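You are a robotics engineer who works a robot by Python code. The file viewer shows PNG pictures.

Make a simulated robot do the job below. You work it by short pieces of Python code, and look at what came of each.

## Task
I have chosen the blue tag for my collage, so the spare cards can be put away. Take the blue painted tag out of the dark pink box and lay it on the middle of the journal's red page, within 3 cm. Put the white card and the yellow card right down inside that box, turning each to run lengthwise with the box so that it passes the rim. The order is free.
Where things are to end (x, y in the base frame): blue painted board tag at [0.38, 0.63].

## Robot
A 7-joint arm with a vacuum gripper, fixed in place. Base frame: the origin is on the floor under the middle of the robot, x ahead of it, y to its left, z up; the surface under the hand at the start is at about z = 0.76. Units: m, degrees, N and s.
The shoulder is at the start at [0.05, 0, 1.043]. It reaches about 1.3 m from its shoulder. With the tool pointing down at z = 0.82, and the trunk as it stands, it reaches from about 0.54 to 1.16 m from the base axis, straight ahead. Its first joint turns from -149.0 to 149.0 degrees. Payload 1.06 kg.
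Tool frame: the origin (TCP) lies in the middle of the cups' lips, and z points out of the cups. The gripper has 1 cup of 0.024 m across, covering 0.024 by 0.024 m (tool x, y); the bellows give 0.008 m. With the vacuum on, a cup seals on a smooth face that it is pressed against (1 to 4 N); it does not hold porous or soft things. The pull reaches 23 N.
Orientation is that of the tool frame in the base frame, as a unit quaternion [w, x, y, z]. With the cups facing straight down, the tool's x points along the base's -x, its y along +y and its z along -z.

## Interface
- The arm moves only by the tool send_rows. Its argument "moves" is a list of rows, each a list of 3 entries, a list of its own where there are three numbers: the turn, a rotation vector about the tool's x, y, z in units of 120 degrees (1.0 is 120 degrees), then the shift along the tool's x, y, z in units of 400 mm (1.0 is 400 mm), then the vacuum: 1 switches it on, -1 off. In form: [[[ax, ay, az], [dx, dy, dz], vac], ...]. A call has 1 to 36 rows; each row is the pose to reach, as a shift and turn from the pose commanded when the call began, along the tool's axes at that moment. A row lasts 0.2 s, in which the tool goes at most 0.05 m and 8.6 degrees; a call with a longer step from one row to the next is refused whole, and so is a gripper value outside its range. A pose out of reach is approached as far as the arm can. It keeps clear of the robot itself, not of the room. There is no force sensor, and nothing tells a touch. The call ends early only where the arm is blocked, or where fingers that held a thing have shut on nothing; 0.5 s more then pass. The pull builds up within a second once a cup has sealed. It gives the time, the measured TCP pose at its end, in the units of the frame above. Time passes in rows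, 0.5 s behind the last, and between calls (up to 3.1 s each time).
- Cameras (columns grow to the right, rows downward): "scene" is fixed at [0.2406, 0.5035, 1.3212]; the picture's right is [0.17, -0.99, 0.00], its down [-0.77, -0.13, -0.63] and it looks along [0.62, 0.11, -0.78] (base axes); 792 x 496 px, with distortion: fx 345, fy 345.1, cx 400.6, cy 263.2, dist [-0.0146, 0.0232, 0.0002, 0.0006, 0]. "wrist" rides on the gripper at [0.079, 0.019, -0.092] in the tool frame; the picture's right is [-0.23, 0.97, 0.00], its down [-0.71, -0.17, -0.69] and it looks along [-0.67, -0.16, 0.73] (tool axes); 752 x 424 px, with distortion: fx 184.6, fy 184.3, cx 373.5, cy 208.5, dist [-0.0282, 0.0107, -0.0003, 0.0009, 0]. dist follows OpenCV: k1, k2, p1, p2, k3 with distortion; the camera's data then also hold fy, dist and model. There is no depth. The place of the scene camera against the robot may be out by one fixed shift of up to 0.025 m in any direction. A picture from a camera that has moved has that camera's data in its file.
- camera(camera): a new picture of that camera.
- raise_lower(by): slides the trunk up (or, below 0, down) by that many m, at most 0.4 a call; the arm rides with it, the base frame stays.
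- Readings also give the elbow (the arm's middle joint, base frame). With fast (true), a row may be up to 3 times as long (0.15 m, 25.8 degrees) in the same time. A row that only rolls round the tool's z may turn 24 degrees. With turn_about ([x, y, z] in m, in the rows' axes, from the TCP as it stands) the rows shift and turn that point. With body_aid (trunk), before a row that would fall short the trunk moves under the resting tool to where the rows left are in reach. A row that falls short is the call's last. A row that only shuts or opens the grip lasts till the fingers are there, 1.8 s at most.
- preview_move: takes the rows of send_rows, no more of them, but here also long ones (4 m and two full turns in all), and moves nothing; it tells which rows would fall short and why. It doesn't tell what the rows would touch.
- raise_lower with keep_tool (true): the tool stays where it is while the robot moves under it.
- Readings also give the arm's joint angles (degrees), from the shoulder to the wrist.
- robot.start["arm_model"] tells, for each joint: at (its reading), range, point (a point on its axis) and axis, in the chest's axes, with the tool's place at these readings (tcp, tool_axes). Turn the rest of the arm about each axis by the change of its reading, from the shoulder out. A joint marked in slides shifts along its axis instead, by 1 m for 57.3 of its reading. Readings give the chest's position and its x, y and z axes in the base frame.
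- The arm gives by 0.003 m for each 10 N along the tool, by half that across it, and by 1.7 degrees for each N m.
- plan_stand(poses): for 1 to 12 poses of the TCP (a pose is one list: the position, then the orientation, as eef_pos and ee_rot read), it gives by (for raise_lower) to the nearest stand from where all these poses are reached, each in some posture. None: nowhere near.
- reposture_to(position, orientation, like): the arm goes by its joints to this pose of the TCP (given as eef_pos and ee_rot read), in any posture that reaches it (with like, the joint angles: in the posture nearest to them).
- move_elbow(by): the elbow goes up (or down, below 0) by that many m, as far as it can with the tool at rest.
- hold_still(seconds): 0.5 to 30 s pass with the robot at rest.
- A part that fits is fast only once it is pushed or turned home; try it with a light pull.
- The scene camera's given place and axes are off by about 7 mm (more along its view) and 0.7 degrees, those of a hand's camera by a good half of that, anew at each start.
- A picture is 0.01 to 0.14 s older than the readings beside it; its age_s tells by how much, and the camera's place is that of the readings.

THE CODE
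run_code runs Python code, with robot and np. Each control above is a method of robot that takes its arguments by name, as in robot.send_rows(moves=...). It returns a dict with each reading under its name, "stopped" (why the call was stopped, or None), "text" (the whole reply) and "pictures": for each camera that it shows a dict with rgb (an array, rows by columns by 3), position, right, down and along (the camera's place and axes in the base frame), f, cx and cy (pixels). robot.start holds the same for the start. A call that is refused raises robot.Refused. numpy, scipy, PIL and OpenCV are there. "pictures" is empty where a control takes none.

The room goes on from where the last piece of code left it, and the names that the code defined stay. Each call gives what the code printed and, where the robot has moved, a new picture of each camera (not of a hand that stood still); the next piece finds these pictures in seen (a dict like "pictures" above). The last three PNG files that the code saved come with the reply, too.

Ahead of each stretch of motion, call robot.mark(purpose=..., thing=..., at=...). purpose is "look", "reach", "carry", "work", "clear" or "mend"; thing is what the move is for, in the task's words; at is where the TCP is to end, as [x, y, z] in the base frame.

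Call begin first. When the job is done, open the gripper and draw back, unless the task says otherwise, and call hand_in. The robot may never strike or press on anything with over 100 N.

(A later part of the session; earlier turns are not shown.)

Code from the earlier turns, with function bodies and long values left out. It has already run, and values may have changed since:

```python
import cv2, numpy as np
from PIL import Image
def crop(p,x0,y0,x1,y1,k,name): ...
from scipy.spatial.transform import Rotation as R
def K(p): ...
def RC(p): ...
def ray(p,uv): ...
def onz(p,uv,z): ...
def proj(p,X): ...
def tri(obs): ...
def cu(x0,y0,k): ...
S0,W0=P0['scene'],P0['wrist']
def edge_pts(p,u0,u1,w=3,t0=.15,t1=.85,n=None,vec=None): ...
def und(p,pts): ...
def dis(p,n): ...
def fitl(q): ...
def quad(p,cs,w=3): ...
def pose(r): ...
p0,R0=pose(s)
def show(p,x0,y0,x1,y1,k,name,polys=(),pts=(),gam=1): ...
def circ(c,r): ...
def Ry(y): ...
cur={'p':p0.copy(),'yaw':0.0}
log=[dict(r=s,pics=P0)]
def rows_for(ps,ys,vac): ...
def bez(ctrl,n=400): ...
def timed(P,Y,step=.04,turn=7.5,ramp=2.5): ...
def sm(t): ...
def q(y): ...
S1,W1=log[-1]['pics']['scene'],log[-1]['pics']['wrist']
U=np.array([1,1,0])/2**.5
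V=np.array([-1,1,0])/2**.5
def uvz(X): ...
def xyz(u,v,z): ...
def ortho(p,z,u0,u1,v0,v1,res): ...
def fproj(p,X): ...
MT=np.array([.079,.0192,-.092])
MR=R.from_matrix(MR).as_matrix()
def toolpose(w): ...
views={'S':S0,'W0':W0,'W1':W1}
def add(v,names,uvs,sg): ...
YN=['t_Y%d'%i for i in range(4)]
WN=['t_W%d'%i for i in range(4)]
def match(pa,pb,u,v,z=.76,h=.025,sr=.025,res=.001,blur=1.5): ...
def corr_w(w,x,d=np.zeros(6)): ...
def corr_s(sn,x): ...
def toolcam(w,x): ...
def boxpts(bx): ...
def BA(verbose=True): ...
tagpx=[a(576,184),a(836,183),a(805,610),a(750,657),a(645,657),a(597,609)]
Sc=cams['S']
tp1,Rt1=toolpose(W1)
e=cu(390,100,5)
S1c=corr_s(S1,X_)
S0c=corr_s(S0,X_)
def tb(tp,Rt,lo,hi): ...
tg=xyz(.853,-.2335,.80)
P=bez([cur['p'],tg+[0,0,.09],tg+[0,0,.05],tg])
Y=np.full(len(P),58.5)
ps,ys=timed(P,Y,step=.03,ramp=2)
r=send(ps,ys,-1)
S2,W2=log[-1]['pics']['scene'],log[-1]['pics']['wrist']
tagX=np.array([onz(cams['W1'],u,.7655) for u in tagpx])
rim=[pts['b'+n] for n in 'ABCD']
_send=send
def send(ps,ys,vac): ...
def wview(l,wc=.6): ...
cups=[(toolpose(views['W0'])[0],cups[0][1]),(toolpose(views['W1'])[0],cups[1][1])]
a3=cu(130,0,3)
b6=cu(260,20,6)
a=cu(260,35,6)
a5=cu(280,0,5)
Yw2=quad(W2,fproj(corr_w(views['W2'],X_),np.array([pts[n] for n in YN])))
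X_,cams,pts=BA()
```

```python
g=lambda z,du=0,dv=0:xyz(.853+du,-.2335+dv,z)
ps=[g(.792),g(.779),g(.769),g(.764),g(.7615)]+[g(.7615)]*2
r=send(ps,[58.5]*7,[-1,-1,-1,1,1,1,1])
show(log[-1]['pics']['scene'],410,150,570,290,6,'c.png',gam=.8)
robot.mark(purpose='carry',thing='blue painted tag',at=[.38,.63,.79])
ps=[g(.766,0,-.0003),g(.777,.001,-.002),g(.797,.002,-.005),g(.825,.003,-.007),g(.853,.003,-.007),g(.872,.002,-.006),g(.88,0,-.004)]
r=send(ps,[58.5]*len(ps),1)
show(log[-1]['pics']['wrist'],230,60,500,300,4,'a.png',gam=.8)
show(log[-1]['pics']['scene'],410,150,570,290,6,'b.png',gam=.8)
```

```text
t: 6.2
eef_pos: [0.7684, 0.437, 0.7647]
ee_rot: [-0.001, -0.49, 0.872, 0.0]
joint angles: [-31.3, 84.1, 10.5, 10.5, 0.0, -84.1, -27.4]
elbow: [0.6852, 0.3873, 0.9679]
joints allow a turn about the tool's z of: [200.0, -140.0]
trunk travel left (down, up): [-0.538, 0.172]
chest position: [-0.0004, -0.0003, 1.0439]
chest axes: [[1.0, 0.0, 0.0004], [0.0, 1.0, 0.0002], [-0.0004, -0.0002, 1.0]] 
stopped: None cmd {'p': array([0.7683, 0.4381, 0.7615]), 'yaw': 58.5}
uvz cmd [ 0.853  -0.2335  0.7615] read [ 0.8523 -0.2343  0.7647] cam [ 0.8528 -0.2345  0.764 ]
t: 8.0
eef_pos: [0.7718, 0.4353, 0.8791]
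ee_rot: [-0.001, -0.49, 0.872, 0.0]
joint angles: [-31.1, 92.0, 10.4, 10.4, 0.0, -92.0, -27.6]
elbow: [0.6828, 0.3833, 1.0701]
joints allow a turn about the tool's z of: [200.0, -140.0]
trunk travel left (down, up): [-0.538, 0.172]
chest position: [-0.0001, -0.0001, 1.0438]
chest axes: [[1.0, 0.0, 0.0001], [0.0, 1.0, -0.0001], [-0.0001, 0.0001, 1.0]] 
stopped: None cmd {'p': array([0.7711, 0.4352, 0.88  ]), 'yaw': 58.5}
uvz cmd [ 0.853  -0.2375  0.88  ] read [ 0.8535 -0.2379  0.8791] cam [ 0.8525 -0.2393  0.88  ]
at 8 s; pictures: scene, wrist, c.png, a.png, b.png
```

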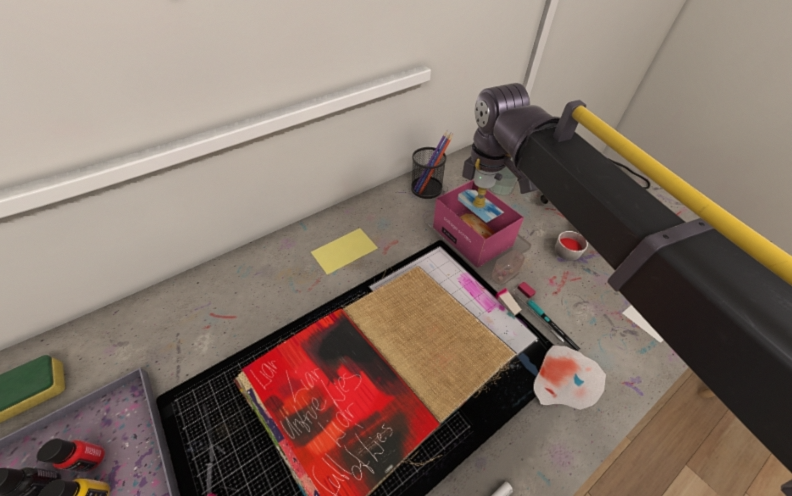

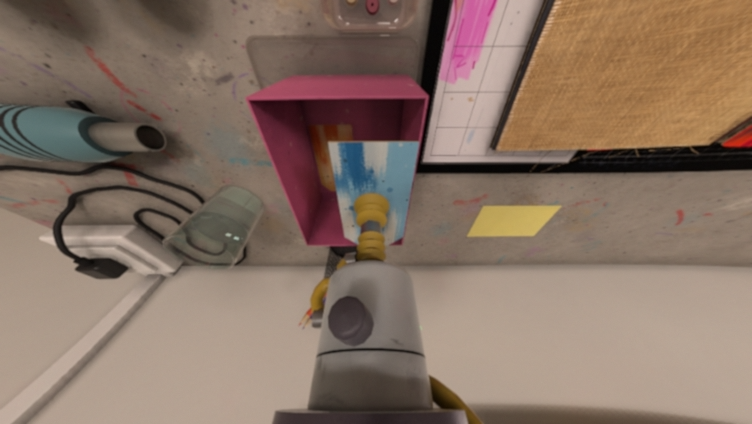

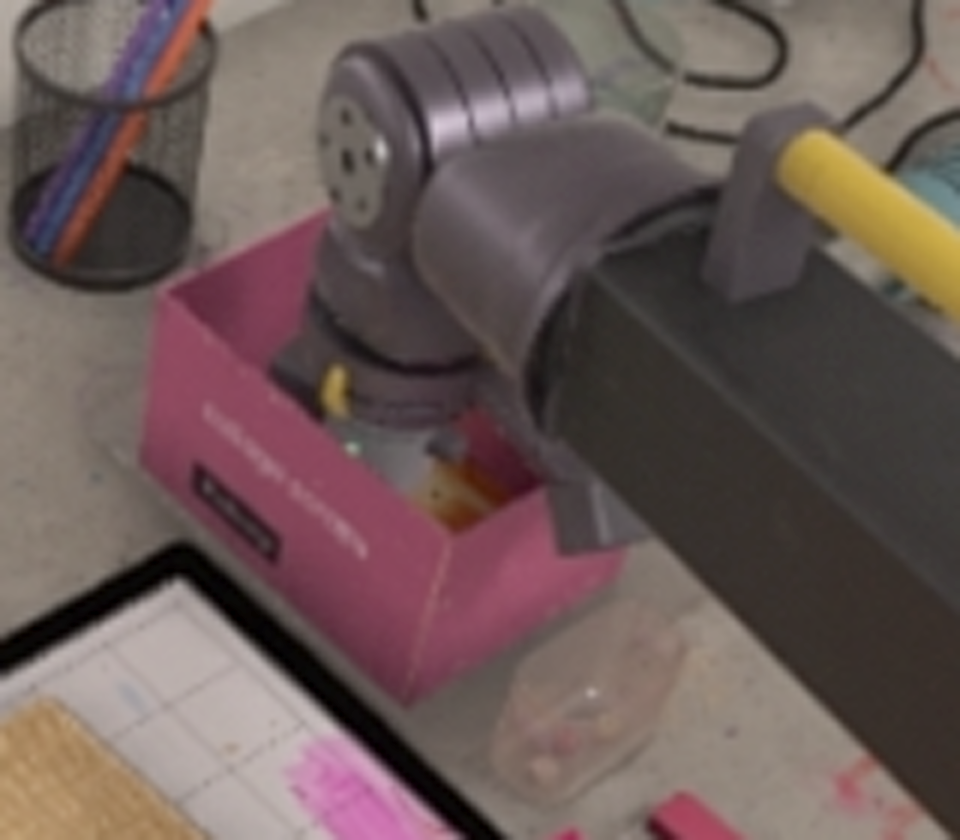

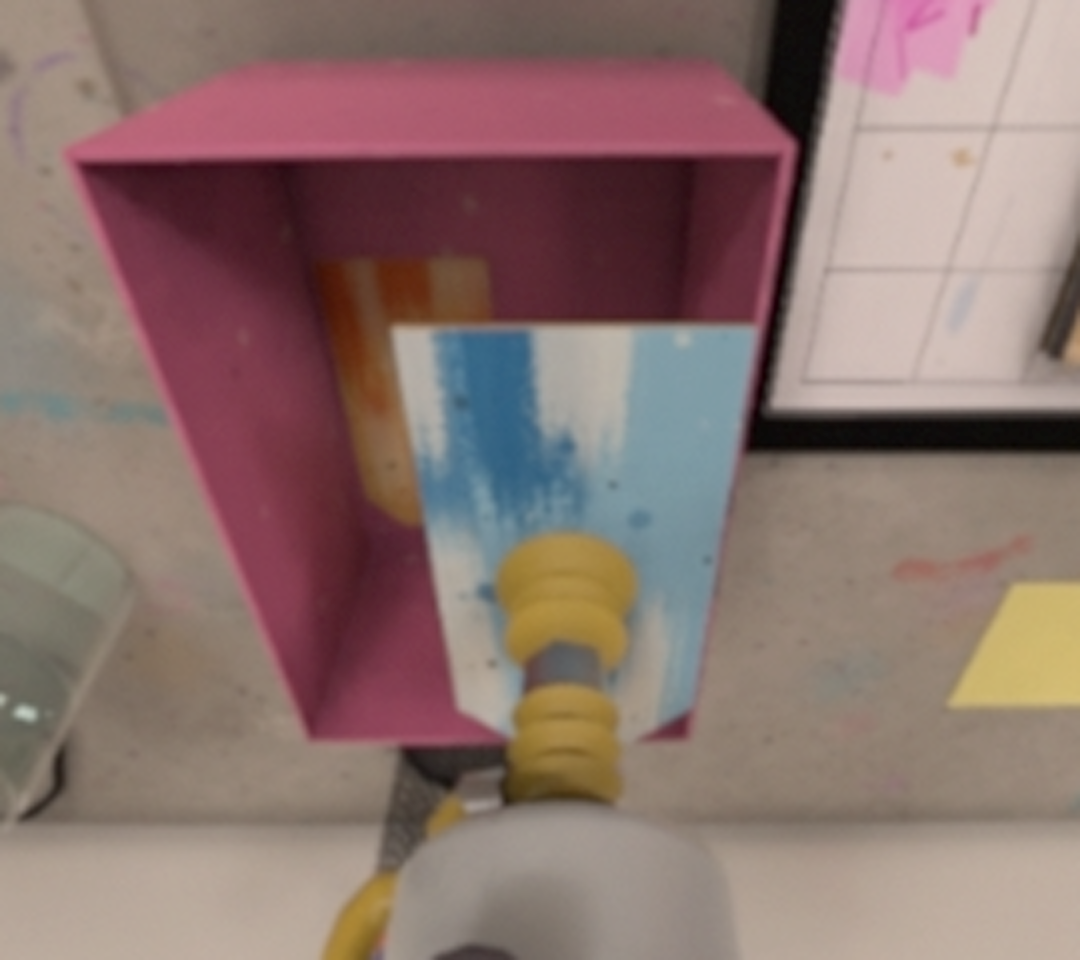

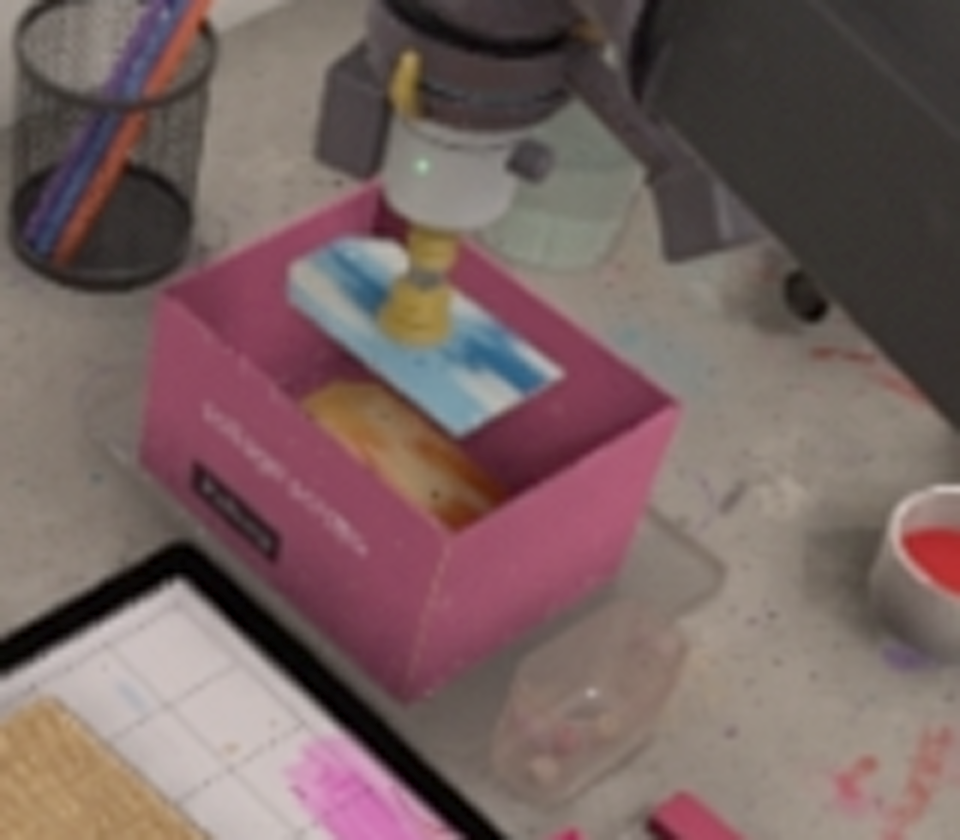

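```python
S0c=corr_s(S0,X_);W3c=corr_w(wview(log[-1]),X_)
def zscan(pa,pb,u,v,zs,h=.02,res=.0007,blur=1.5,hv=None):
    out=[];hv=hv or h
    f=lambda I:cv2.GaussianBlur(I.astype(np.float32),(0,0),blur)-cv2.GaussianBlur(I.astype(np.float32),(0,0),blur*6)
    for z in zs:
        A=f(ortho(pa,z,u-h,u+h,v-hv,v+hv,res)[0]).ravel();B=f(ortho(pb,z,u-h,u+h,v-hv,v+hv,res)[0]).ravel()
        out.append(A@B/np.sqrt((A@A)*(B@B)+1e-9))
    i=int(np.argmax(out));return round(float(zs[i]),4),round(float(out[i]),2)
zs=np.arange(.76,.83,.001)
for u,v in((.83,.08),(.83,.11),(.80,.09),(.84,-.09),(.84,0)):
    print(u,v,[zscan(S0c,w,u,v,zs) for w in(cams['W0'],cams['W1'],W3c)])
print(uvz([.38,.63,0]))
a2=cu(0,0,2)
for z in(.79,.80): print(uvz([onz(S0c,a2(*u),z) for u in((486,737),(685,616),(880,843),(735,990),(632,990))]))
a4=cu(230,60,4);tc=toolcam(W0,X_)
T=np.array([onz(tc,a4(*u),0) for u in((391,326),(755,326),(693,709),(457,708))]);print(uvz(Ry(58.5).apply(T)))
show(S0c,200,250,540,496,3,'a.png',pts=[np.array([.38,.63,.795])])
```

```text
0.83 0.08 [(0.803, 0.91), (0.8, 0.74), (0.803, 0.58)]
0.83 0.11 [(0.805, 0.8), (0.805, 0.9), (0.805, 0.35)]
0.8 0.09 [(0.802, 0.78), (0.8, 0.4), (0.793, 0.23)]
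0.84 -0.09 [(0.776, 0.77), (0.825, 0.39), (0.811, 0.62)]
0.84 0 [(0.783, 0.57), (0.784, 0.45), (0.783, 0.47)]
[0.7142 0.1768 0.    ]
[[0.8477 0.2734 0.79  ]
 [0.8542 0.0837 0.79  ]
 [0.5984 0.0622 0.79  ]
 [0.5836 0.1989 0.79  ]
 [0.6232 0.2544 0.79  ]]
[[0.8418 0.2719 0.8   ]
 [0.8482 0.0857 0.8   ]
 [0.597  0.0646 0.8   ]
 [0.5825 0.1988 0.8   ]
 [0.6214 0.2533 0.8   ]]
[[-0.0453 -0.0226  0.    ]
 [-0.0452  0.0252  0.    ]
 [ 0.0355  0.0258  0.    ]
 [ 0.035  -0.0227  0.    ]]
at 8 s; pictures: a.png
```

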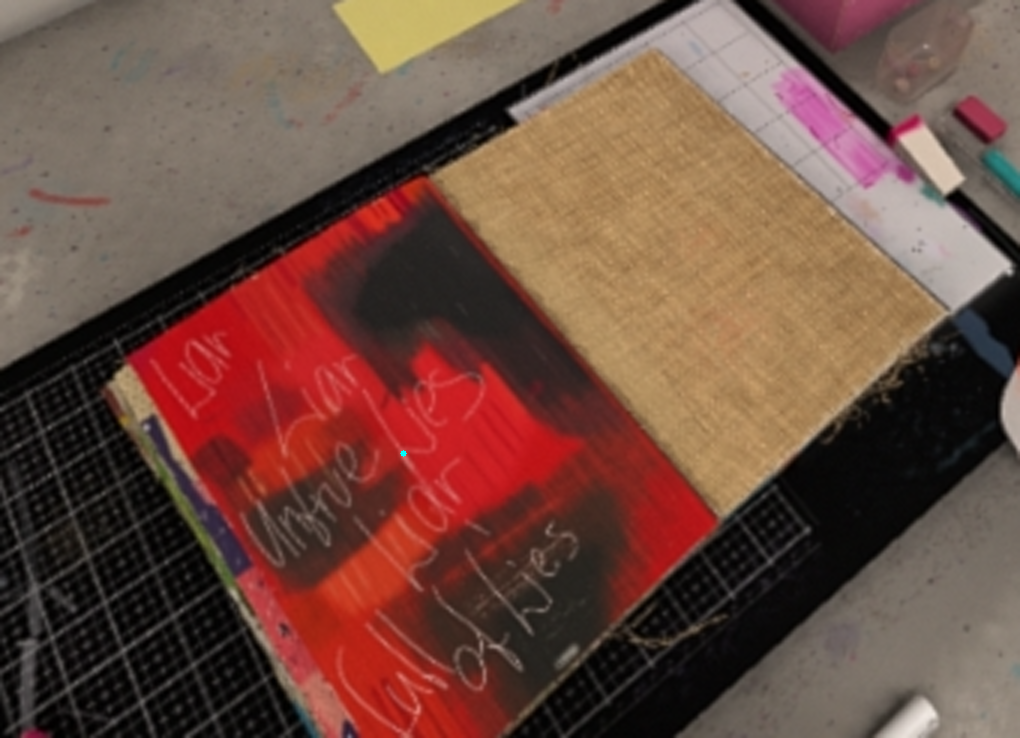

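```python
tg=xyz(.714,.173,.835)
P=bez([cur['p'],cur['p']+(tg-cur['p'])*[.3,.3,0]+[0,0,.025],tg+(cur['p']-tg)*[.08,.08,0]+[0,0,.06],tg]);Y=np.full(len(P),58.5)
ps,ys=timed(P,Y,step=.042)
robot.mark(purpose='carry',thing='blue painted tag',at=xyz(.714,.173,.807).tolist())
r=send(ps,ys,1)
W5c=corr_w(wview(log[-1]),X_)
zs=np.arange(.78,.83,.0005)
for u,v in((.66,.17),(.66,.13),(.66,.21),(.70,.11),(.72,.235),(.76,.23),(.81,.24),(.74,.115)):
    print(u,v,zscan(S0c,W5c,u,v,zs,h=.018))
Image.fromarray(np.hstack([ortho(p,.805,.57,.87,.04,.30,.0005)[0] for p in(S0c,W5c)])).save('a.png')
```

```text
t: 11.2
eef_pos: [0.3843, 0.6263, 0.8343]
ee_rot: [-0.001, -0.49, 0.872, 0.0]
joint angles: [-61.9, 88.7, 6.6, 6.6, 0.0, -88.7, 3.2]
elbow: [0.3329, 0.5363, 1.0291]
joints allow a turn about the tool's z of: [160.0, -170.0]
trunk travel left (down, up): [-0.538, 0.172]
chest position: [0.0, -0.0001, 1.0438]
chest axes: [[1.0, 0.0, 0.0], [0.0, 1.0, -0.0001], [0.0, 0.0001, 1.0]] 
stopped: None cmd {'p': array([0.3825, 0.6272, 0.835 ]), 'yaw': 58.5}
uvz cmd [0.714 0.173 0.835] read [0.7146 0.1711 0.8343] cam [0.7145 0.1711 0.8349]
0.66 0.17 (0.8115, 0.62)
0.66 0.13 (0.7885, 0.85)
0.66 0.21 (0.811, 0.79)
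0.7 0.11 (0.7985, 0.95)
0.72 0.235 (0.81, 0.95)
0.76 0.23 (0.81, 0.97)
0.81 0.24 (0.8085, 0.83)
0.74 0.115 (0.8, 0.78)
at 11 s; pictures: scene, wrist, a.png
```

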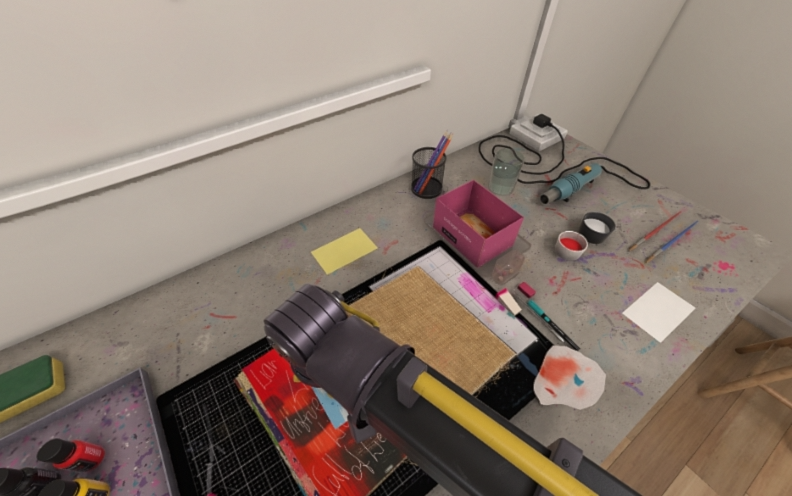

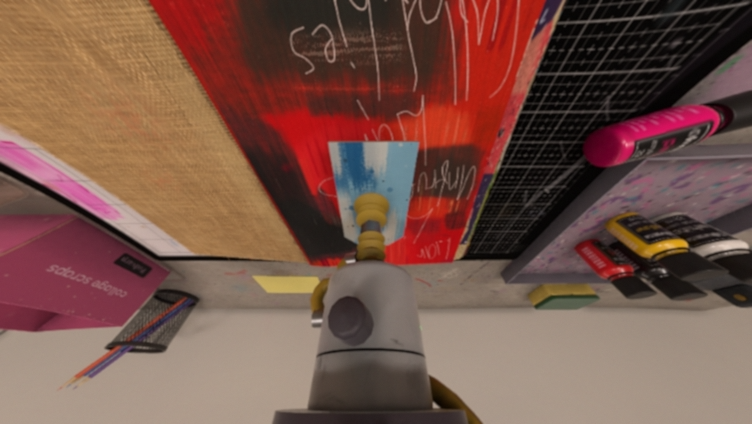

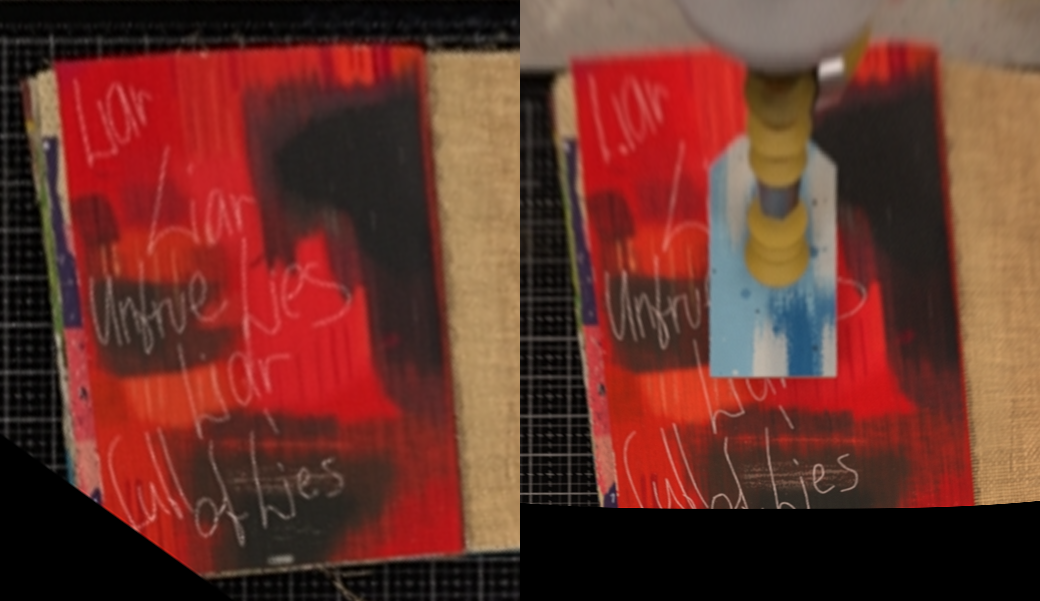

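```python
views['W5']=wview(log[-1])
k=0
for X,Y_ in((115,125),(125,315),(165,315),(250,480),(320,475),(205,490),(160,470),(210,405),(255,405),(385,400),(100,225)):
    u,v=.87-Y_*.0005,.30-X*.0005
    sc,uv=match(S0c,W5c,u,v,z=.805,h=.011,sr=.008,res=.0005,blur=2)
    us=fproj(S0c,xyz(u,v,.805))[0]
    if sc>.7:
        X3,e_=tri([(S0c,us),(W5c,uv)]);print(round(float(sc),2),uvz(X3),e_)
        add('S',['f_r%d'%k],[us],.3);add('W5',['f_r%d'%k],[uv],.5);k+=1
X_,cams,pts=BA()
print(np.array([uvz(v) for k,v in pts.items() if k[:3]=='f_r']));print(pts['f_bl'])
```

```text
0.92 [0.8055 0.2426 0.8084] [0.0004, 0.0004]
0.91 [0.7106 0.2369 0.8108] [0.0002, 0.0002]
0.76 [0.7098 0.2172 0.8125] [0.0, 0.0]
0.89 [0.6321 0.1762 0.7975] [0.0016, 0.0016]
0.85 [0.6355 0.1386 0.7901] [0.0001, 0.0001]
0.8 [0.6261 0.1987 0.806 ] [0.0017, 0.0017]
0.93 [0.6357 0.2204 0.8087] [0.0015, 0.0015]
0.77 [0.6644 0.1947 0.8188] [0.0006, 0.0006]
0.73 [0.6556 0.1742 0.8484] [0.0002, 0.0002]
0.97 [0.6723 0.1067 0.7995] [0.0008, 0.0008]
0.92 [0.7561 0.2498 0.8081] [0.0001, 0.0001]

rms 0.5264686567324268
scene [-0.0084  0.0045  0.0187 -0.0074  0.0039 -0.0115] [0.0017 0.0012 0.0012 0.0021 0.0023 0.0021]
wrist [ 0.005   0.0025 -0.0038 -0.0044 -0.0001  0.0029] [0.0009 0.0006 0.001  0.0017 0.0016 0.0025]
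table 0.762189543887322 0.0011953718648531483
box [ 0.8656 -0.257  -0.0002  0.1488  0.1091  0.8512  0.7628] [0.001  0.0007 0.0031 0.0007 0.0005 0.0012 0.0014]
[[-0.0001  0.0003  0.0002  0.001   0.0001 -0.0007]
 [-0.0002  0.0003  0.0001  0.0009  0.0006  0.0008]
 [ 0.0004 -0.0002 -0.0001 -0.0012 -0.0012 -0.001 ]
 [ 0.0001 -0.0005 -0.     -0.0001 -0.0001  0.0007]]
[[0.8081 0.2438 0.8066]
 [0.7133 0.2393 0.8065]
 [0.7588 0.2517 0.8054]
 [0.713  0.2193 0.807 ]
 [0.6309 0.1773 0.8044]
 [0.6331 0.1421 0.8054]
 [0.6258 0.2    0.8063]
 [0.6358 0.2223 0.8062]
 [0.6682 0.1971 0.8056]
 [0.6673 0.1746 0.8088]
 [0.6696 0.1095 0.8067]]
[0.7776 0.4289 0.7659]
at 11 s; pictures: none, as the robot has not moved
```

```python
g=lambda z:xyz(.714,.1735,z)
r=send([g(.829),g(.818),g(.810),g(.8068)],[58.5]*4,1)
W6=log[-1]['pics']['wrist']
show(W6,260,80,490,290,5,'a.png')
Yc=np.array([pts[n] for n in YN]);Wc=np.array([pts[n] for n in WN])
def rect(C):
    C=uvz(C);e=np.roll(C,-1,0)-C;ang=(np.degrees(np.arctan2(e[:,1],e[:,0]))+45)%90-45
    print('centre',C.mean(0),'sides',np.linalg.norm(e,axis=1),'ang',ang,ang.mean());return C.mean(0),ang.mean()
rect(Yc);rect(Wc)
```

```text
t: 12.4
eef_pos: [0.3836, 0.6256, 0.8063]
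ee_rot: [-0.001, -0.49, 0.872, 0.0]
joint angles: [-61.9, 86.4, 6.6, 6.6, 0.0, -86.5, 3.2]
elbow: [0.3388, 0.5373, 1.0055]
joints allow a turn about the tool's z of: [160.0, -170.0]
trunk travel left (down, up): [-0.538, 0.172]
chest position: [0.0, -0.0, 1.0438]
chest axes: [[1.0, 0.0, 0.0], [0.0, 1.0, -0.0002], [0.0, 0.0002, 1.0]] 
stopped: None cmd {'p': array([0.3822, 0.6276, 0.8068]), 'yaw': 58.5}
uvz cmd [0.714  0.1735 0.8068] read [0.7136 0.1711 0.8063] cam [0.7147 0.1712 0.806 ]
centre [1.     0.0012 0.7622] sides [0.1274 0.0768 0.1275 0.0773] ang [-0.1789  0.1602  0.0367  0.0723] 0.022592774331815946
centre [ 0.5105 -0.4185  0.7622] sides [0.1279 0.0766 0.1271 0.0764] ang [-0.0011 -0.0215 -0.0884  0.6002] 0.12232089092501575
at 12 s; pictures: scene, wrist, a.png
```

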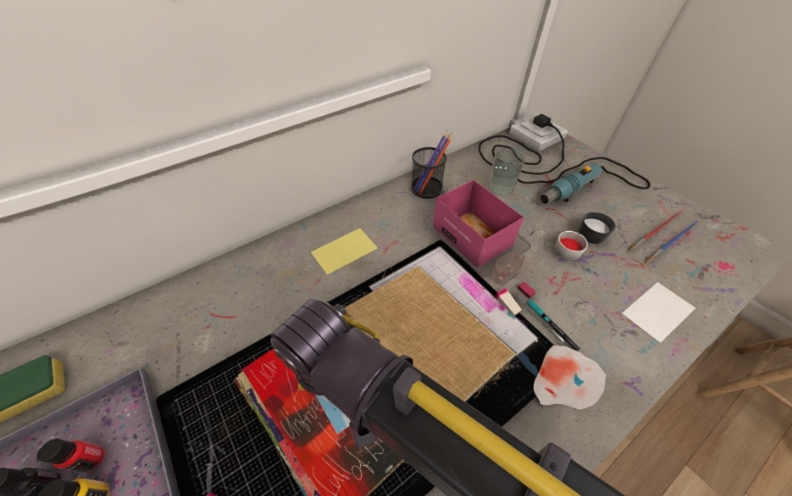

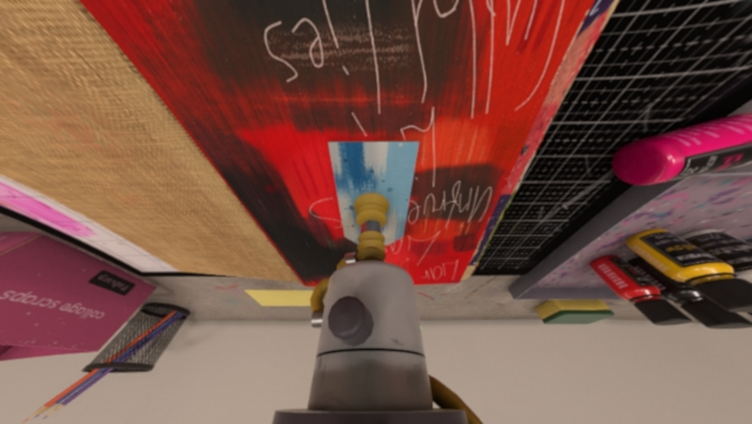

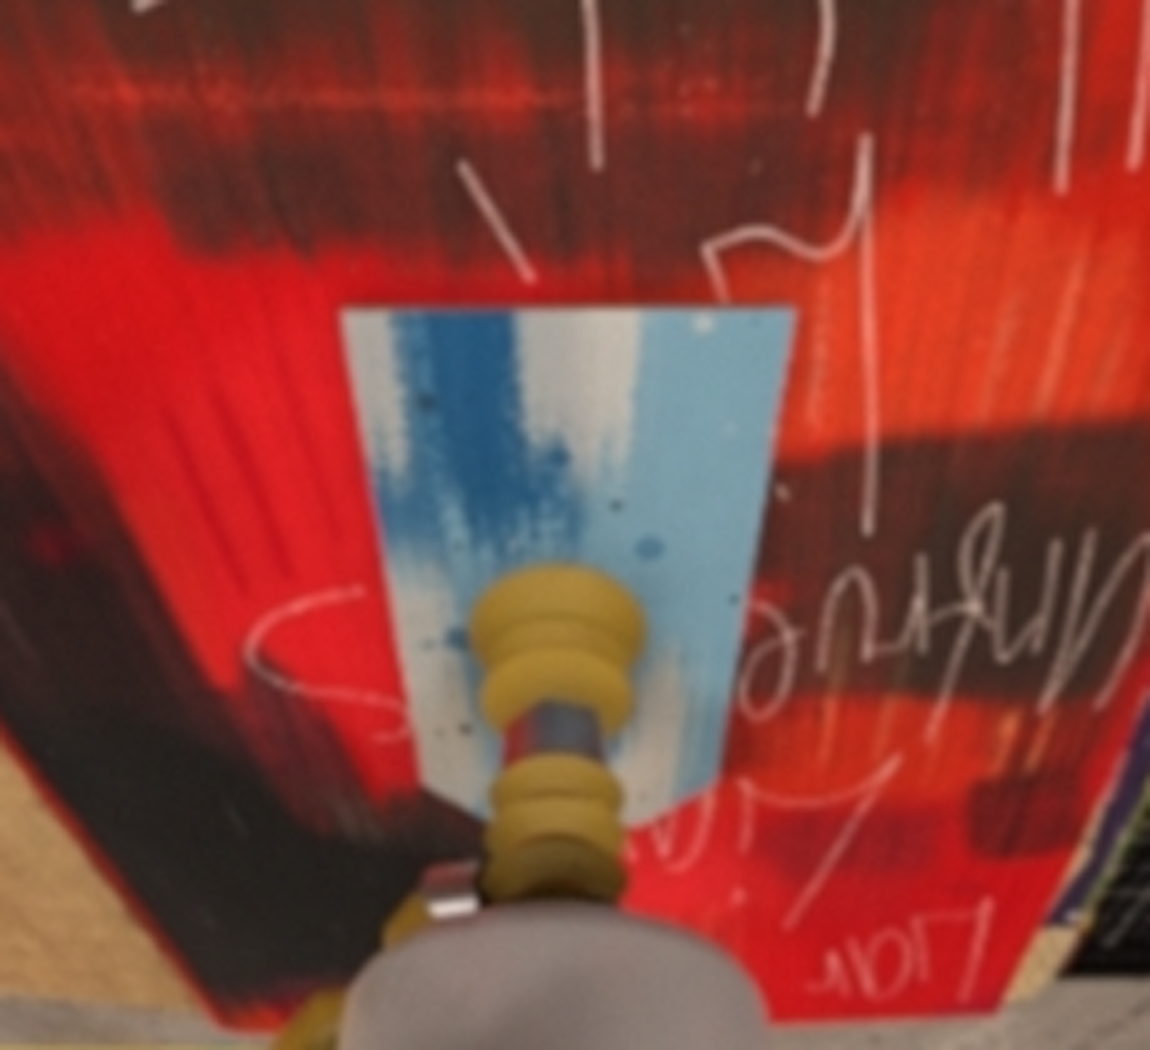

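```python
W5c=corr_w(wview(log[-2]),X_);W6c=corr_w(wview(log[-1]),X_);S0c=corr_s(S0,X_)
print(toolpose(wview(log[-2]))[0],toolpose(wview(log[-1]))[0])
for u,v in((.713,.239),(.713,.222),(.635,.177),(.635,.142),(.636,.22),(.67,.11),(.758,.25),(.715,.125),(.80,.243)):
    sc,uv=match(W5c,W6c,u,v,z=.805,h=.009,sr=.006,res=.0004,blur=2)
    sc2,uv2=match(S0c,W6c,u,v,z=.805,h=.011,sr=.006,res=.0005,blur=2)
    if sc>.7 and sc2>.7: print(uvz(tri([(W5c,fproj(W5c,xyz(u,v,.805))[0]),(W6c,uv)])[0]),uvz(tri([(S0c,fproj(S0c,xyz(u,v,.805))[0]),(W6c,uv2)])[0]))
# wall and rail
print(uvz(onz(S0c,(300,221),.762)))
o,d=ray(S0c,(300,108));print([uvz(o+d*(u-o@U)/(d@U)) for u in(1.11,1.14)])
```

```text
[0.3832 0.6268 0.8348] [0.3829 0.6269 0.8065]
[0.7168 0.242  0.7994] [0.7128 0.239  0.8053]
[0.7167 0.2241 0.7996] [0.7128 0.2221 0.8053]
[0.6382 0.1783 0.7515] [0.6351 0.1771 0.8049]
[0.6347 0.142  0.8053] [0.6349 0.1421 0.8053]
[0.6362 0.2215 0.801 ] [0.6352 0.2198 0.8062]
[0.6693 0.1095 0.8048] [0.6693 0.1099 0.8052]
[0.7641 0.2536 0.7991] [0.7578 0.2502 0.8049]
[0.7168 0.1235 0.8021] [0.7151 0.1248 0.8045]
[0.8067 0.2457 0.8001] [0.8    0.2432 0.8048]
[1.1388 0.0413 0.762 ]
[array([ 1.11  , -0.0102,  1.0341]), array([ 1.14  , -0.0207,  1.0184])]
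at 12 s; pictures: none, as the robot has not moved
```

```python
ds=[(toolpose(l['pics']['wrist'])[0]+pose(l['r'])[0])/2-l['cmd'][0] for i,l in enumerate(log) if i!=3]
off=np.mean(ds,0);print(uvz(ds),uvz(off))
for l in log: l['cmd']=(l['cmd'][0]+off,l['cmd'][1])
cur['p']=cur['p']+off
c0=cur['p'].copy()
robot.mark(purpose='clear',thing='blue painted tag',at=(c0+[0,0,.025]).tolist())
r=send([c0,c0,c0,c0+[0,0,.004],c0+[0,0,.014],c0+[0,0,.025]],[58.5]*6,-1)
W7=log[-1]['pics']['wrist'];show(W7,230,40,520,300,4,'a.png')
released=np.abs(W7['rgb'][145:190,335:415].astype(float)-W6['rgb'][145:190,335:415]).mean();print('change',released)
if released>12:
    tg=xyz(1.0,.0012,.80)
    P=bez([cur['p'],cur['p']+(tg-cur['p'])*[.15,.15,0]+[0,0,.03],tg+(cur['p']-tg)*[.08,.08,0]+[0,0,.06],tg])
    ps,ys=timed(P,np.full(len(P),58.5),step=.042)
    robot.mark(purpose='reach',thing='yellow card',at=xyz(1.0,.0012,.761).tolist())
    r=send(ps,ys,-1)
```

```text
[[ 0.0002 -0.0012 -0.0001]
 [-0.0002  0.0001  0.0001]
 [ 0.0012 -0.0023 -0.0008]
 [ 0.     -0.0011 -0.0005]
 [ 0.0006 -0.0019 -0.0004]
 [ 0.0001 -0.0024 -0.0007]] [ 0.0003 -0.0015 -0.0004]
t: 14.5
eef_pos: [0.3846, 0.6253, 0.8302]
ee_rot: [-0.001, -0.49, 0.872, 0.0]
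joint angles: [-61.9, 88.4, 6.6, 6.6, 0.0, -88.5, 3.2]
elbow: [0.3387, 0.5409, 1.0261]
joints allow a turn about the tool's z of: [160.0, -170.0]
trunk travel left (down, up): [-0.538, 0.172]
chest position: [0.0, -0.0, 1.0438]
chest axes: [[1.0, 0.0, 0.0], [0.0, 1.0, -0.0002], [0.0, 0.0002, 1.0]] 
stopped: None cmd {'p': array([0.3835, 0.6268, 0.8314]), 'yaw': 58.5}
uvz cmd [0.7143 0.172  0.8314] read [0.7141 0.1702 0.8302] cam [0.714  0.1713 0.8317]
change 33.722685185185185
t: 17.1
eef_pos: [0.7039, 0.7071, 0.7992]
ee_rot: [-0.001, -0.49, 0.872, 0.0]
joint angles: [-47.3, 87.0, 13.9, 13.9, 0.0, -87.1, -11.5]
elbow: [0.6358, 0.6345, 0.9985]
joints allow a turn about the tool's z of: [180.0, -160.0]
trunk travel left (down, up): [-0.538, 0.172]
chest position: [0.0001, -0.0, 1.0438]
chest axes: [[1.0, 0.0, -0.0001], [0.0, 1.0, -0.0002], [0.0001, 0.0002, 1.0]] 
stopped: None cmd {'p': array([0.7063, 0.708 , 0.8   ]), 'yaw': 58.5}
uvz cmd [1.     0.0012 0.8   ] read [0.9977 0.0023 0.7992] cam [1.0002 0.0021 0.8007]
at 17 s; pictures: scene, wrist, a.png
```

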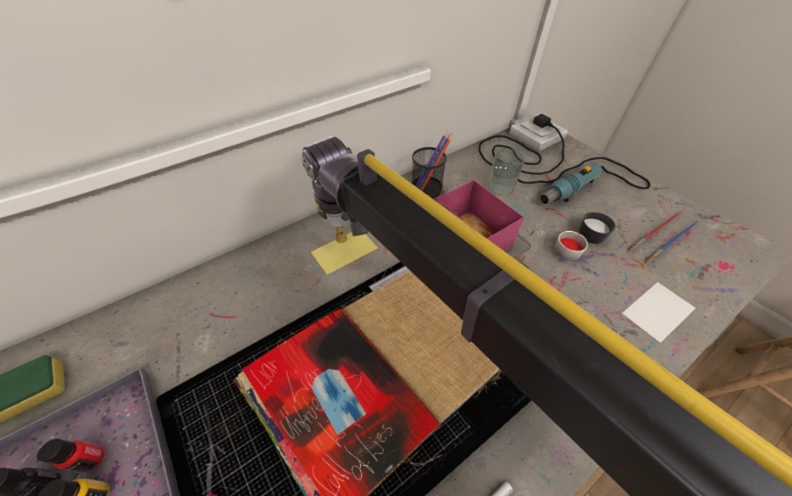

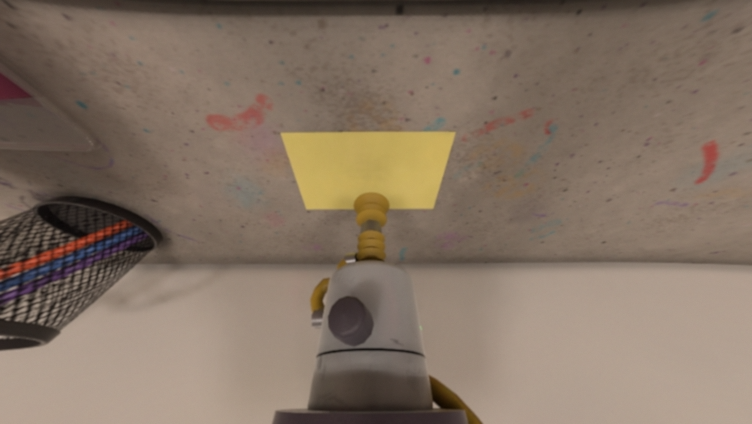

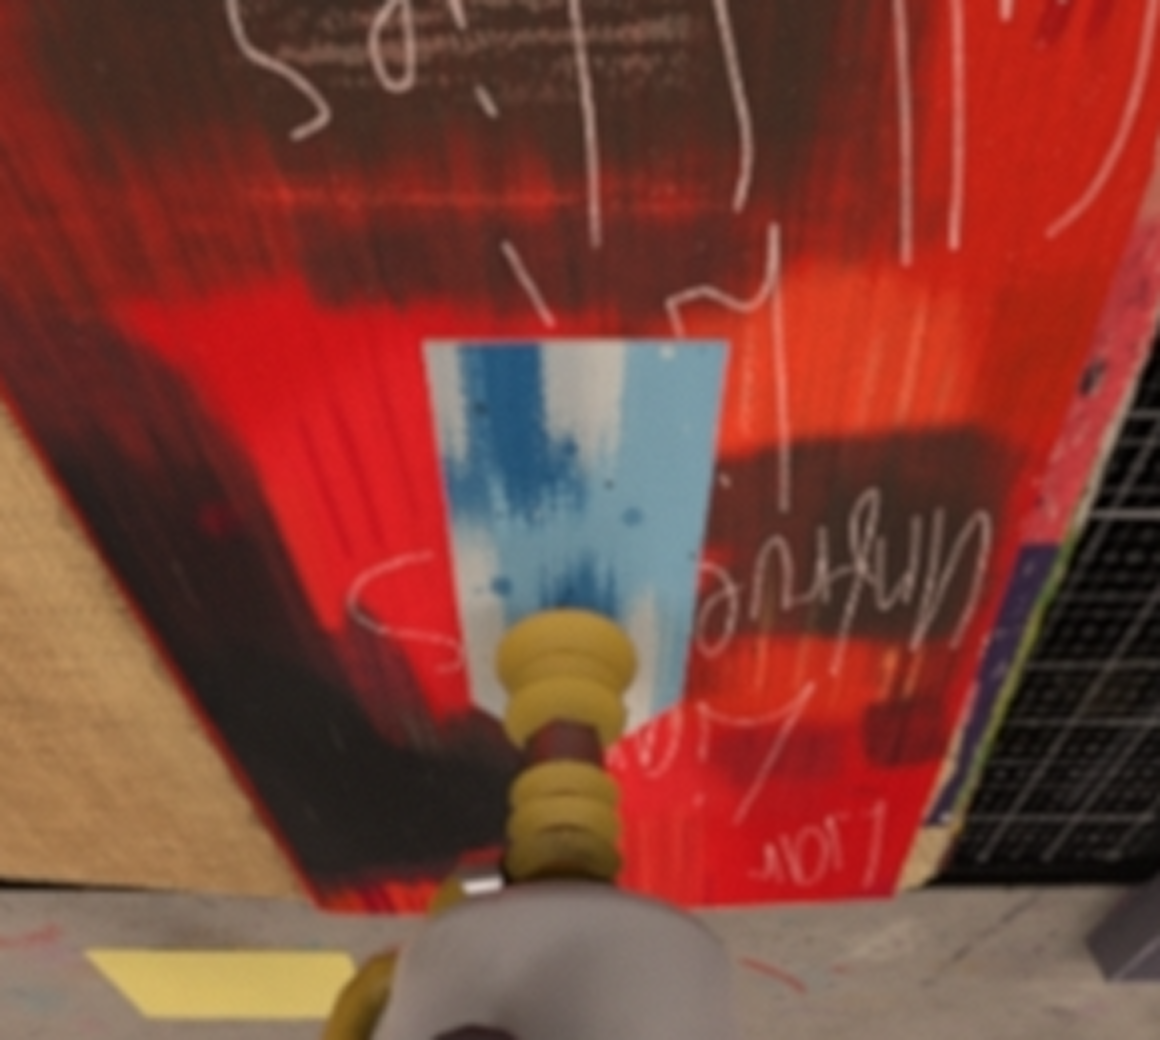

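```python
views['W8']=wview(log[-1]);W8=views['W8']
for n,i in(('W0',0),('W1',1),('W2',2),('W5',5)): views[n]=wview(log[i])
cups=[(toolpose(views['W0'])[0],cups[0][1]),(toolpose(views['W1'])[0],cups[1][1])]
def quad2(p,cs,w=3,mask=None):
    cs=[np.array(c,float) for c in cs]
    for it in range(2):
        ls=[]
        for i in range(4):
            e=edge_pts(p,cs[i],cs[(i+1)%4],w,t0=.06,t1=.94)
            if mask is not None: e=e[mask(e)]
            ls.append(fitl(und(p,e)))
        cs=[]
        for i in range(4):
            h=np.cross(ls[i-1],ls[i]);cs.append(dis(p,h[:2]/h[2]))
    return np.array(cs)
gm=lambda e:~((e[:,1]>187)&(e[:,0]>345)&(e[:,0]<397))&~((e[:,1]>250)&(e[:,0]>305)&(e[:,0]<425))
Yw8=quad2(W8,[(434,209),(305,209),(280,132),(455,132)],mask=gm);print(Yw8)
rect([onz(corr_w(W8,X_),u,X_[12]) for u in Yw8])
add('W8',YN,Yw8,.25)
X_,cams,pts=BA()
yc,_=rect([pts[n] for n in YN]);rect([pts[n] for n in WN]);print(pts['f_bl'])
```

```text
[[432.7628 208.3426]
 [305.7256 208.9305]
 [279.7272 132.334 ]
 [455.5029 131.1635]]
centre [ 1.0004 -0.001   0.7622] sides [0.1266 0.0758 0.1264 0.076 ] ang [-0.0411 -0.1725  0.0583 -0.0192] -0.04361706632679585

rms 0.5341861014747527
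scene [-0.0078  0.0046  0.0184 -0.0074  0.0037 -0.013 ] [0.0016 0.0012 0.0011 0.0019 0.0023 0.0019]
wrist [ 0.005   0.0028 -0.0039 -0.0043  0.0001  0.0047] [0.0009 0.0006 0.001  0.0016 0.0016 0.0022]
table 0.761569873265477 0.001152899864641802
box [ 0.8657 -0.2581 -0.002   0.1488  0.1091  0.8508  0.7624] [0.001  0.0007 0.0028 0.0007 0.0005 0.0012 0.0014]
[[ 0.      0.0003  0.0001  0.001  -0.0001 -0.0006]
 [ 0.0001  0.0001 -0.0001  0.0007  0.0005  0.0007]
 [ 0.0006 -0.0004 -0.0003 -0.0015 -0.0012 -0.0013]
 [ 0.0003 -0.0002  0.     -0.0001 -0.0001  0.0007]
 [-0.0008  0.0002  0.0004  0.0003  0.0002  0.0001]]
centre [ 1.0007 -0.0002  0.7616] sides [0.1276 0.0765 0.1275 0.0769] ang [-0.237  -0.1652 -0.0418 -0.0764] -0.1301073389557228
centre [ 0.5101 -0.4194  0.7616] sides [0.128  0.0766 0.1272 0.0764] ang [-0.0926 -0.1224 -0.1803  0.5012] 0.026473737169904865
[0.7785 0.4282 0.7655]
at 17 s; pictures: none, as the robot has not moved
```

```python
g=lambda z,du=0,dv=0:xyz(1.001+du,-.0006+dv,z)
r=send([g(.792),g(.778),g(.767),g(.7615),g(.7585),g(.7585),g(.7585)],[58.5]*7,[-1,-1,-1,1,1,1,1])
robot.mark(purpose='carry',thing='yellow card',at=xyz(.866,-.258,.767).tolist())
r=send([g(.764),g(.776,-.001,-.001),g(.792,-.004,-.004),g(.803,-.007,-.008)],[58.5,58.5,57.5,56.0],1)
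W10=log[-1]['pics']['wrist'];show(W10,200,100,540,300,3,'a.png')
```

```text
t: 18.6
eef_pos: [0.7067, 0.7088, 0.7597]
ee_rot: [-0.001, -0.49, 0.872, 0.0]
joint angles: [-47.1, 84.6, 14.1, 14.1, 0.0, -84.6, -11.6]
elbow: [0.6414, 0.6335, 0.9638]
joints allow a turn about the tool's z of: [180.0, -160.0]
trunk travel left (down, up): [-0.538, 0.172]
chest position: [-0.0003, -0.0004, 1.0439]
chest axes: [[1.0, 0.0, 0.0004], [0.0, 1.0, 0.0003], [-0.0004, -0.0003, 1.0]] 
stopped: None cmd {'p': array([0.7082, 0.7074, 0.7585]), 'yaw': 58.5}
uvz cmd [ 1.001  -0.0006  0.7585] read [1.0009 0.0015 0.7597] cam [ 1.0016 -0.0003  0.7614]
t: 19.8
eef_pos: [0.7083, 0.6968, 0.8025]
ee_rot: [0.0, -0.468, 0.883, -0.001]
joint angles: [-46.6, 87.1, 13.7, 13.7, 0.0, -87.1, -9.3]
elbow: [0.6399, 0.6269, 0.9993]
joints allow a turn about the tool's z of: [180.0, -160.0]
trunk travel left (down, up): [-0.538, 0.172]
chest position: [0.0, -0.0001, 1.0438]
chest axes: [[1.0, 0.0, 0.0], [0.0, 1.0, -0.0001], [0.0, 0.0001, 1.0]] 
stopped: None cmd {'p': array([0.7089, 0.6968, 0.803 ]), 'yaw': 56.0}
uvz cmd [ 0.994  -0.0086  0.803 ] read [ 0.9936 -0.0081  0.8025] cam [ 0.995  -0.008   0.8037]
at 20 s; pictures: scene, wrist, a.png
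```

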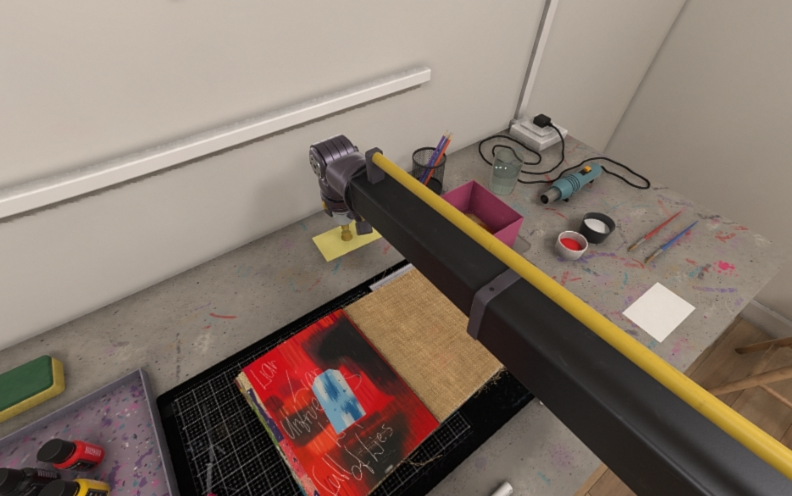

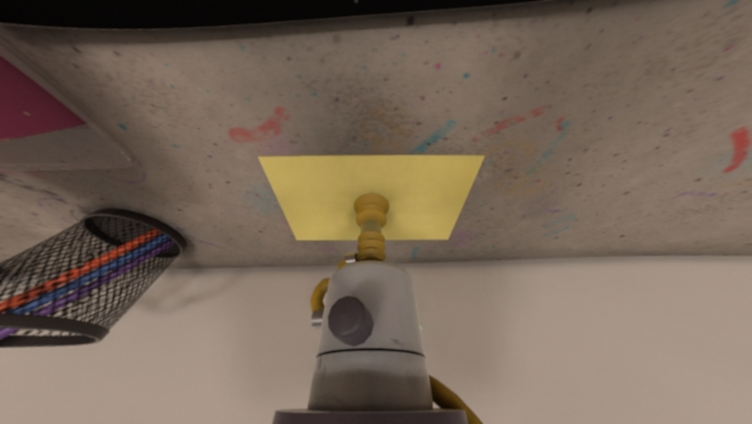

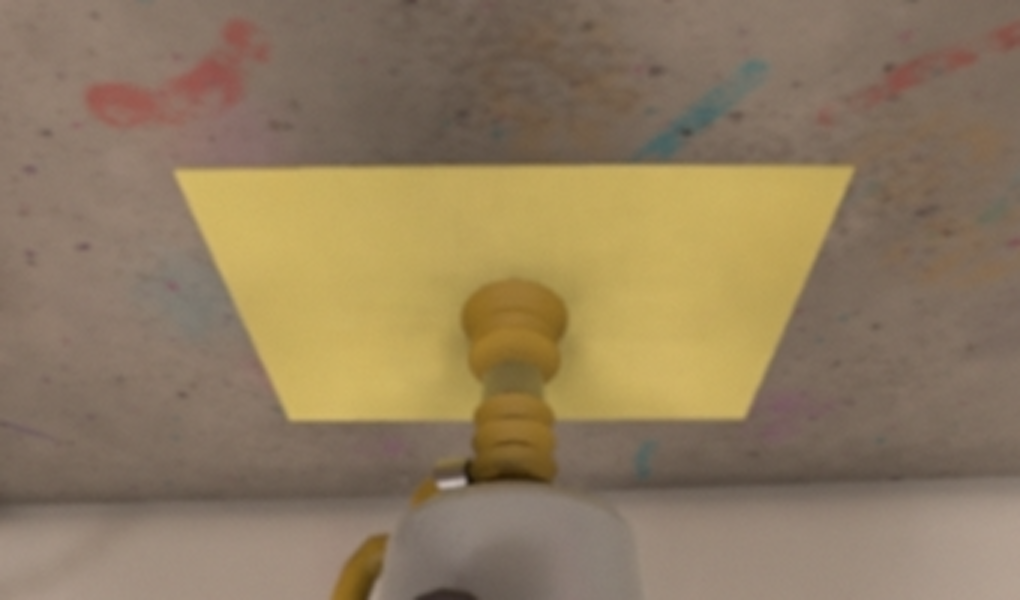

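```python
def held(w,guess=[(449,239),(296,240),(257,156),(485,155)]):
    c=quad2(w,guess,mask=gm);tc=toolcam(w,X_);return np.array([onz(tc,u,0) for u in c])
H=held(W10);hc,ha=rect(Ry(-31.5).apply(H))
tg=xyz(.8657-hc[0],-.2581-hc[1],.872);yw=-31.5-ha-0.1
P=bez([cur['p'],cur['p']+xyz(-.03,-.03,.10),tg+xyz(.005,.02,.055),tg]);Y=np.linspace(cur['yaw'],yw,len(P))
ps,ys=timed(P,Y,turn=8,ramp=2)
for p_,y_ in zip(ps,ys): C=uvz(p_+Ry(y_).apply(H));print(uvz(p_),round(y_,1),'vmin',C[:,1].min().round(3))
assert all(p_[2]>.868 or uvz(p_+Ry(y_).apply(H))[:,1].min()>-.17 for p_,y_ in zip(ps,ys))
r=send(ps,ys,1)
W11=corr_w(wview(log[-1]),X_);rim=[pts['b'+n] for n in 'ABCD']
Hw=toolpose(wview(log[-1]))[0]+Ry(cur['yaw']).apply(H);Hw[:,2]=.8508
show(W11,180,60,580,300,3,'a.png',[rim,Hw])
show(log[-1]['pics']['scene'],400,130,570,290,6,'b.png')
```

```text
centre [ 0.0001 -0.0006 -0.    ] sides [0.129  0.0776 0.1289 0.0775] ang [-0.1708 -0.3181 -0.1976 -0.2237] -0.2275570784178651
[ 0.9919 -0.0109  0.8097] 54.0 vmin -0.078
[ 0.9844 -0.0207  0.8284] 48.1 vmin -0.091
[ 0.9723 -0.0396  0.85  ] 40.1 vmin -0.113
[ 0.9584 -0.0638  0.8678] 32.2 vmin -0.139
[ 0.9434 -0.0916  0.8818] 24.2 vmin -0.167
[ 0.928  -0.1215  0.892 ] 16.3 vmin -0.196
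[ 0.9129 -0.152   0.8983] 8.3 vmin -0.223
[ 0.8988 -0.1814  0.9008] 0.4 vmin -0.249
[ 0.8863 -0.2083  0.8994] -7.5 vmin -0.27
[ 0.8761 -0.2309  0.8942] -15.5 vmin -0.286
[ 0.869  -0.2478  0.885 ] -23.4 vmin -0.296
[ 0.866  -0.2558  0.8756] -29.4 vmin -0.297
[ 0.8656 -0.2575  0.872 ] -31.4 vmin -0.297
t: 22.8
eef_pos: [0.7945, 0.4295, 0.8709]
ee_rot: [-0.002, 0.272, 0.962, 0.002]
joint angles: [-29.9, 91.4, 10.8, 10.8, 0.2, -91.4, 61.5]
elbow: [0.707, 0.3797, 1.0606]
joints allow a turn about the tool's z of: [110.0, -230.0]
trunk travel left (down, up): [-0.538, 0.172]
chest position: [0.0, -0.0001, 1.0438]
chest axes: [[1.0, 0.0, 0.0], [0.0, 1.0, -0.0001], [0.0, 0.0001, 1.0]] 
stopped: None cmd {'p': array([0.7941, 0.43  , 0.872 ]), 'yaw': -31.372442921582135}
uvz cmd [ 0.8656 -0.2575  0.872 ] read [ 0.8655 -0.2581  0.8709] cam [ 0.8645 -0.2572  0.8714]
at 23 s; pictures: scene, wrist, a.png, b.png
```

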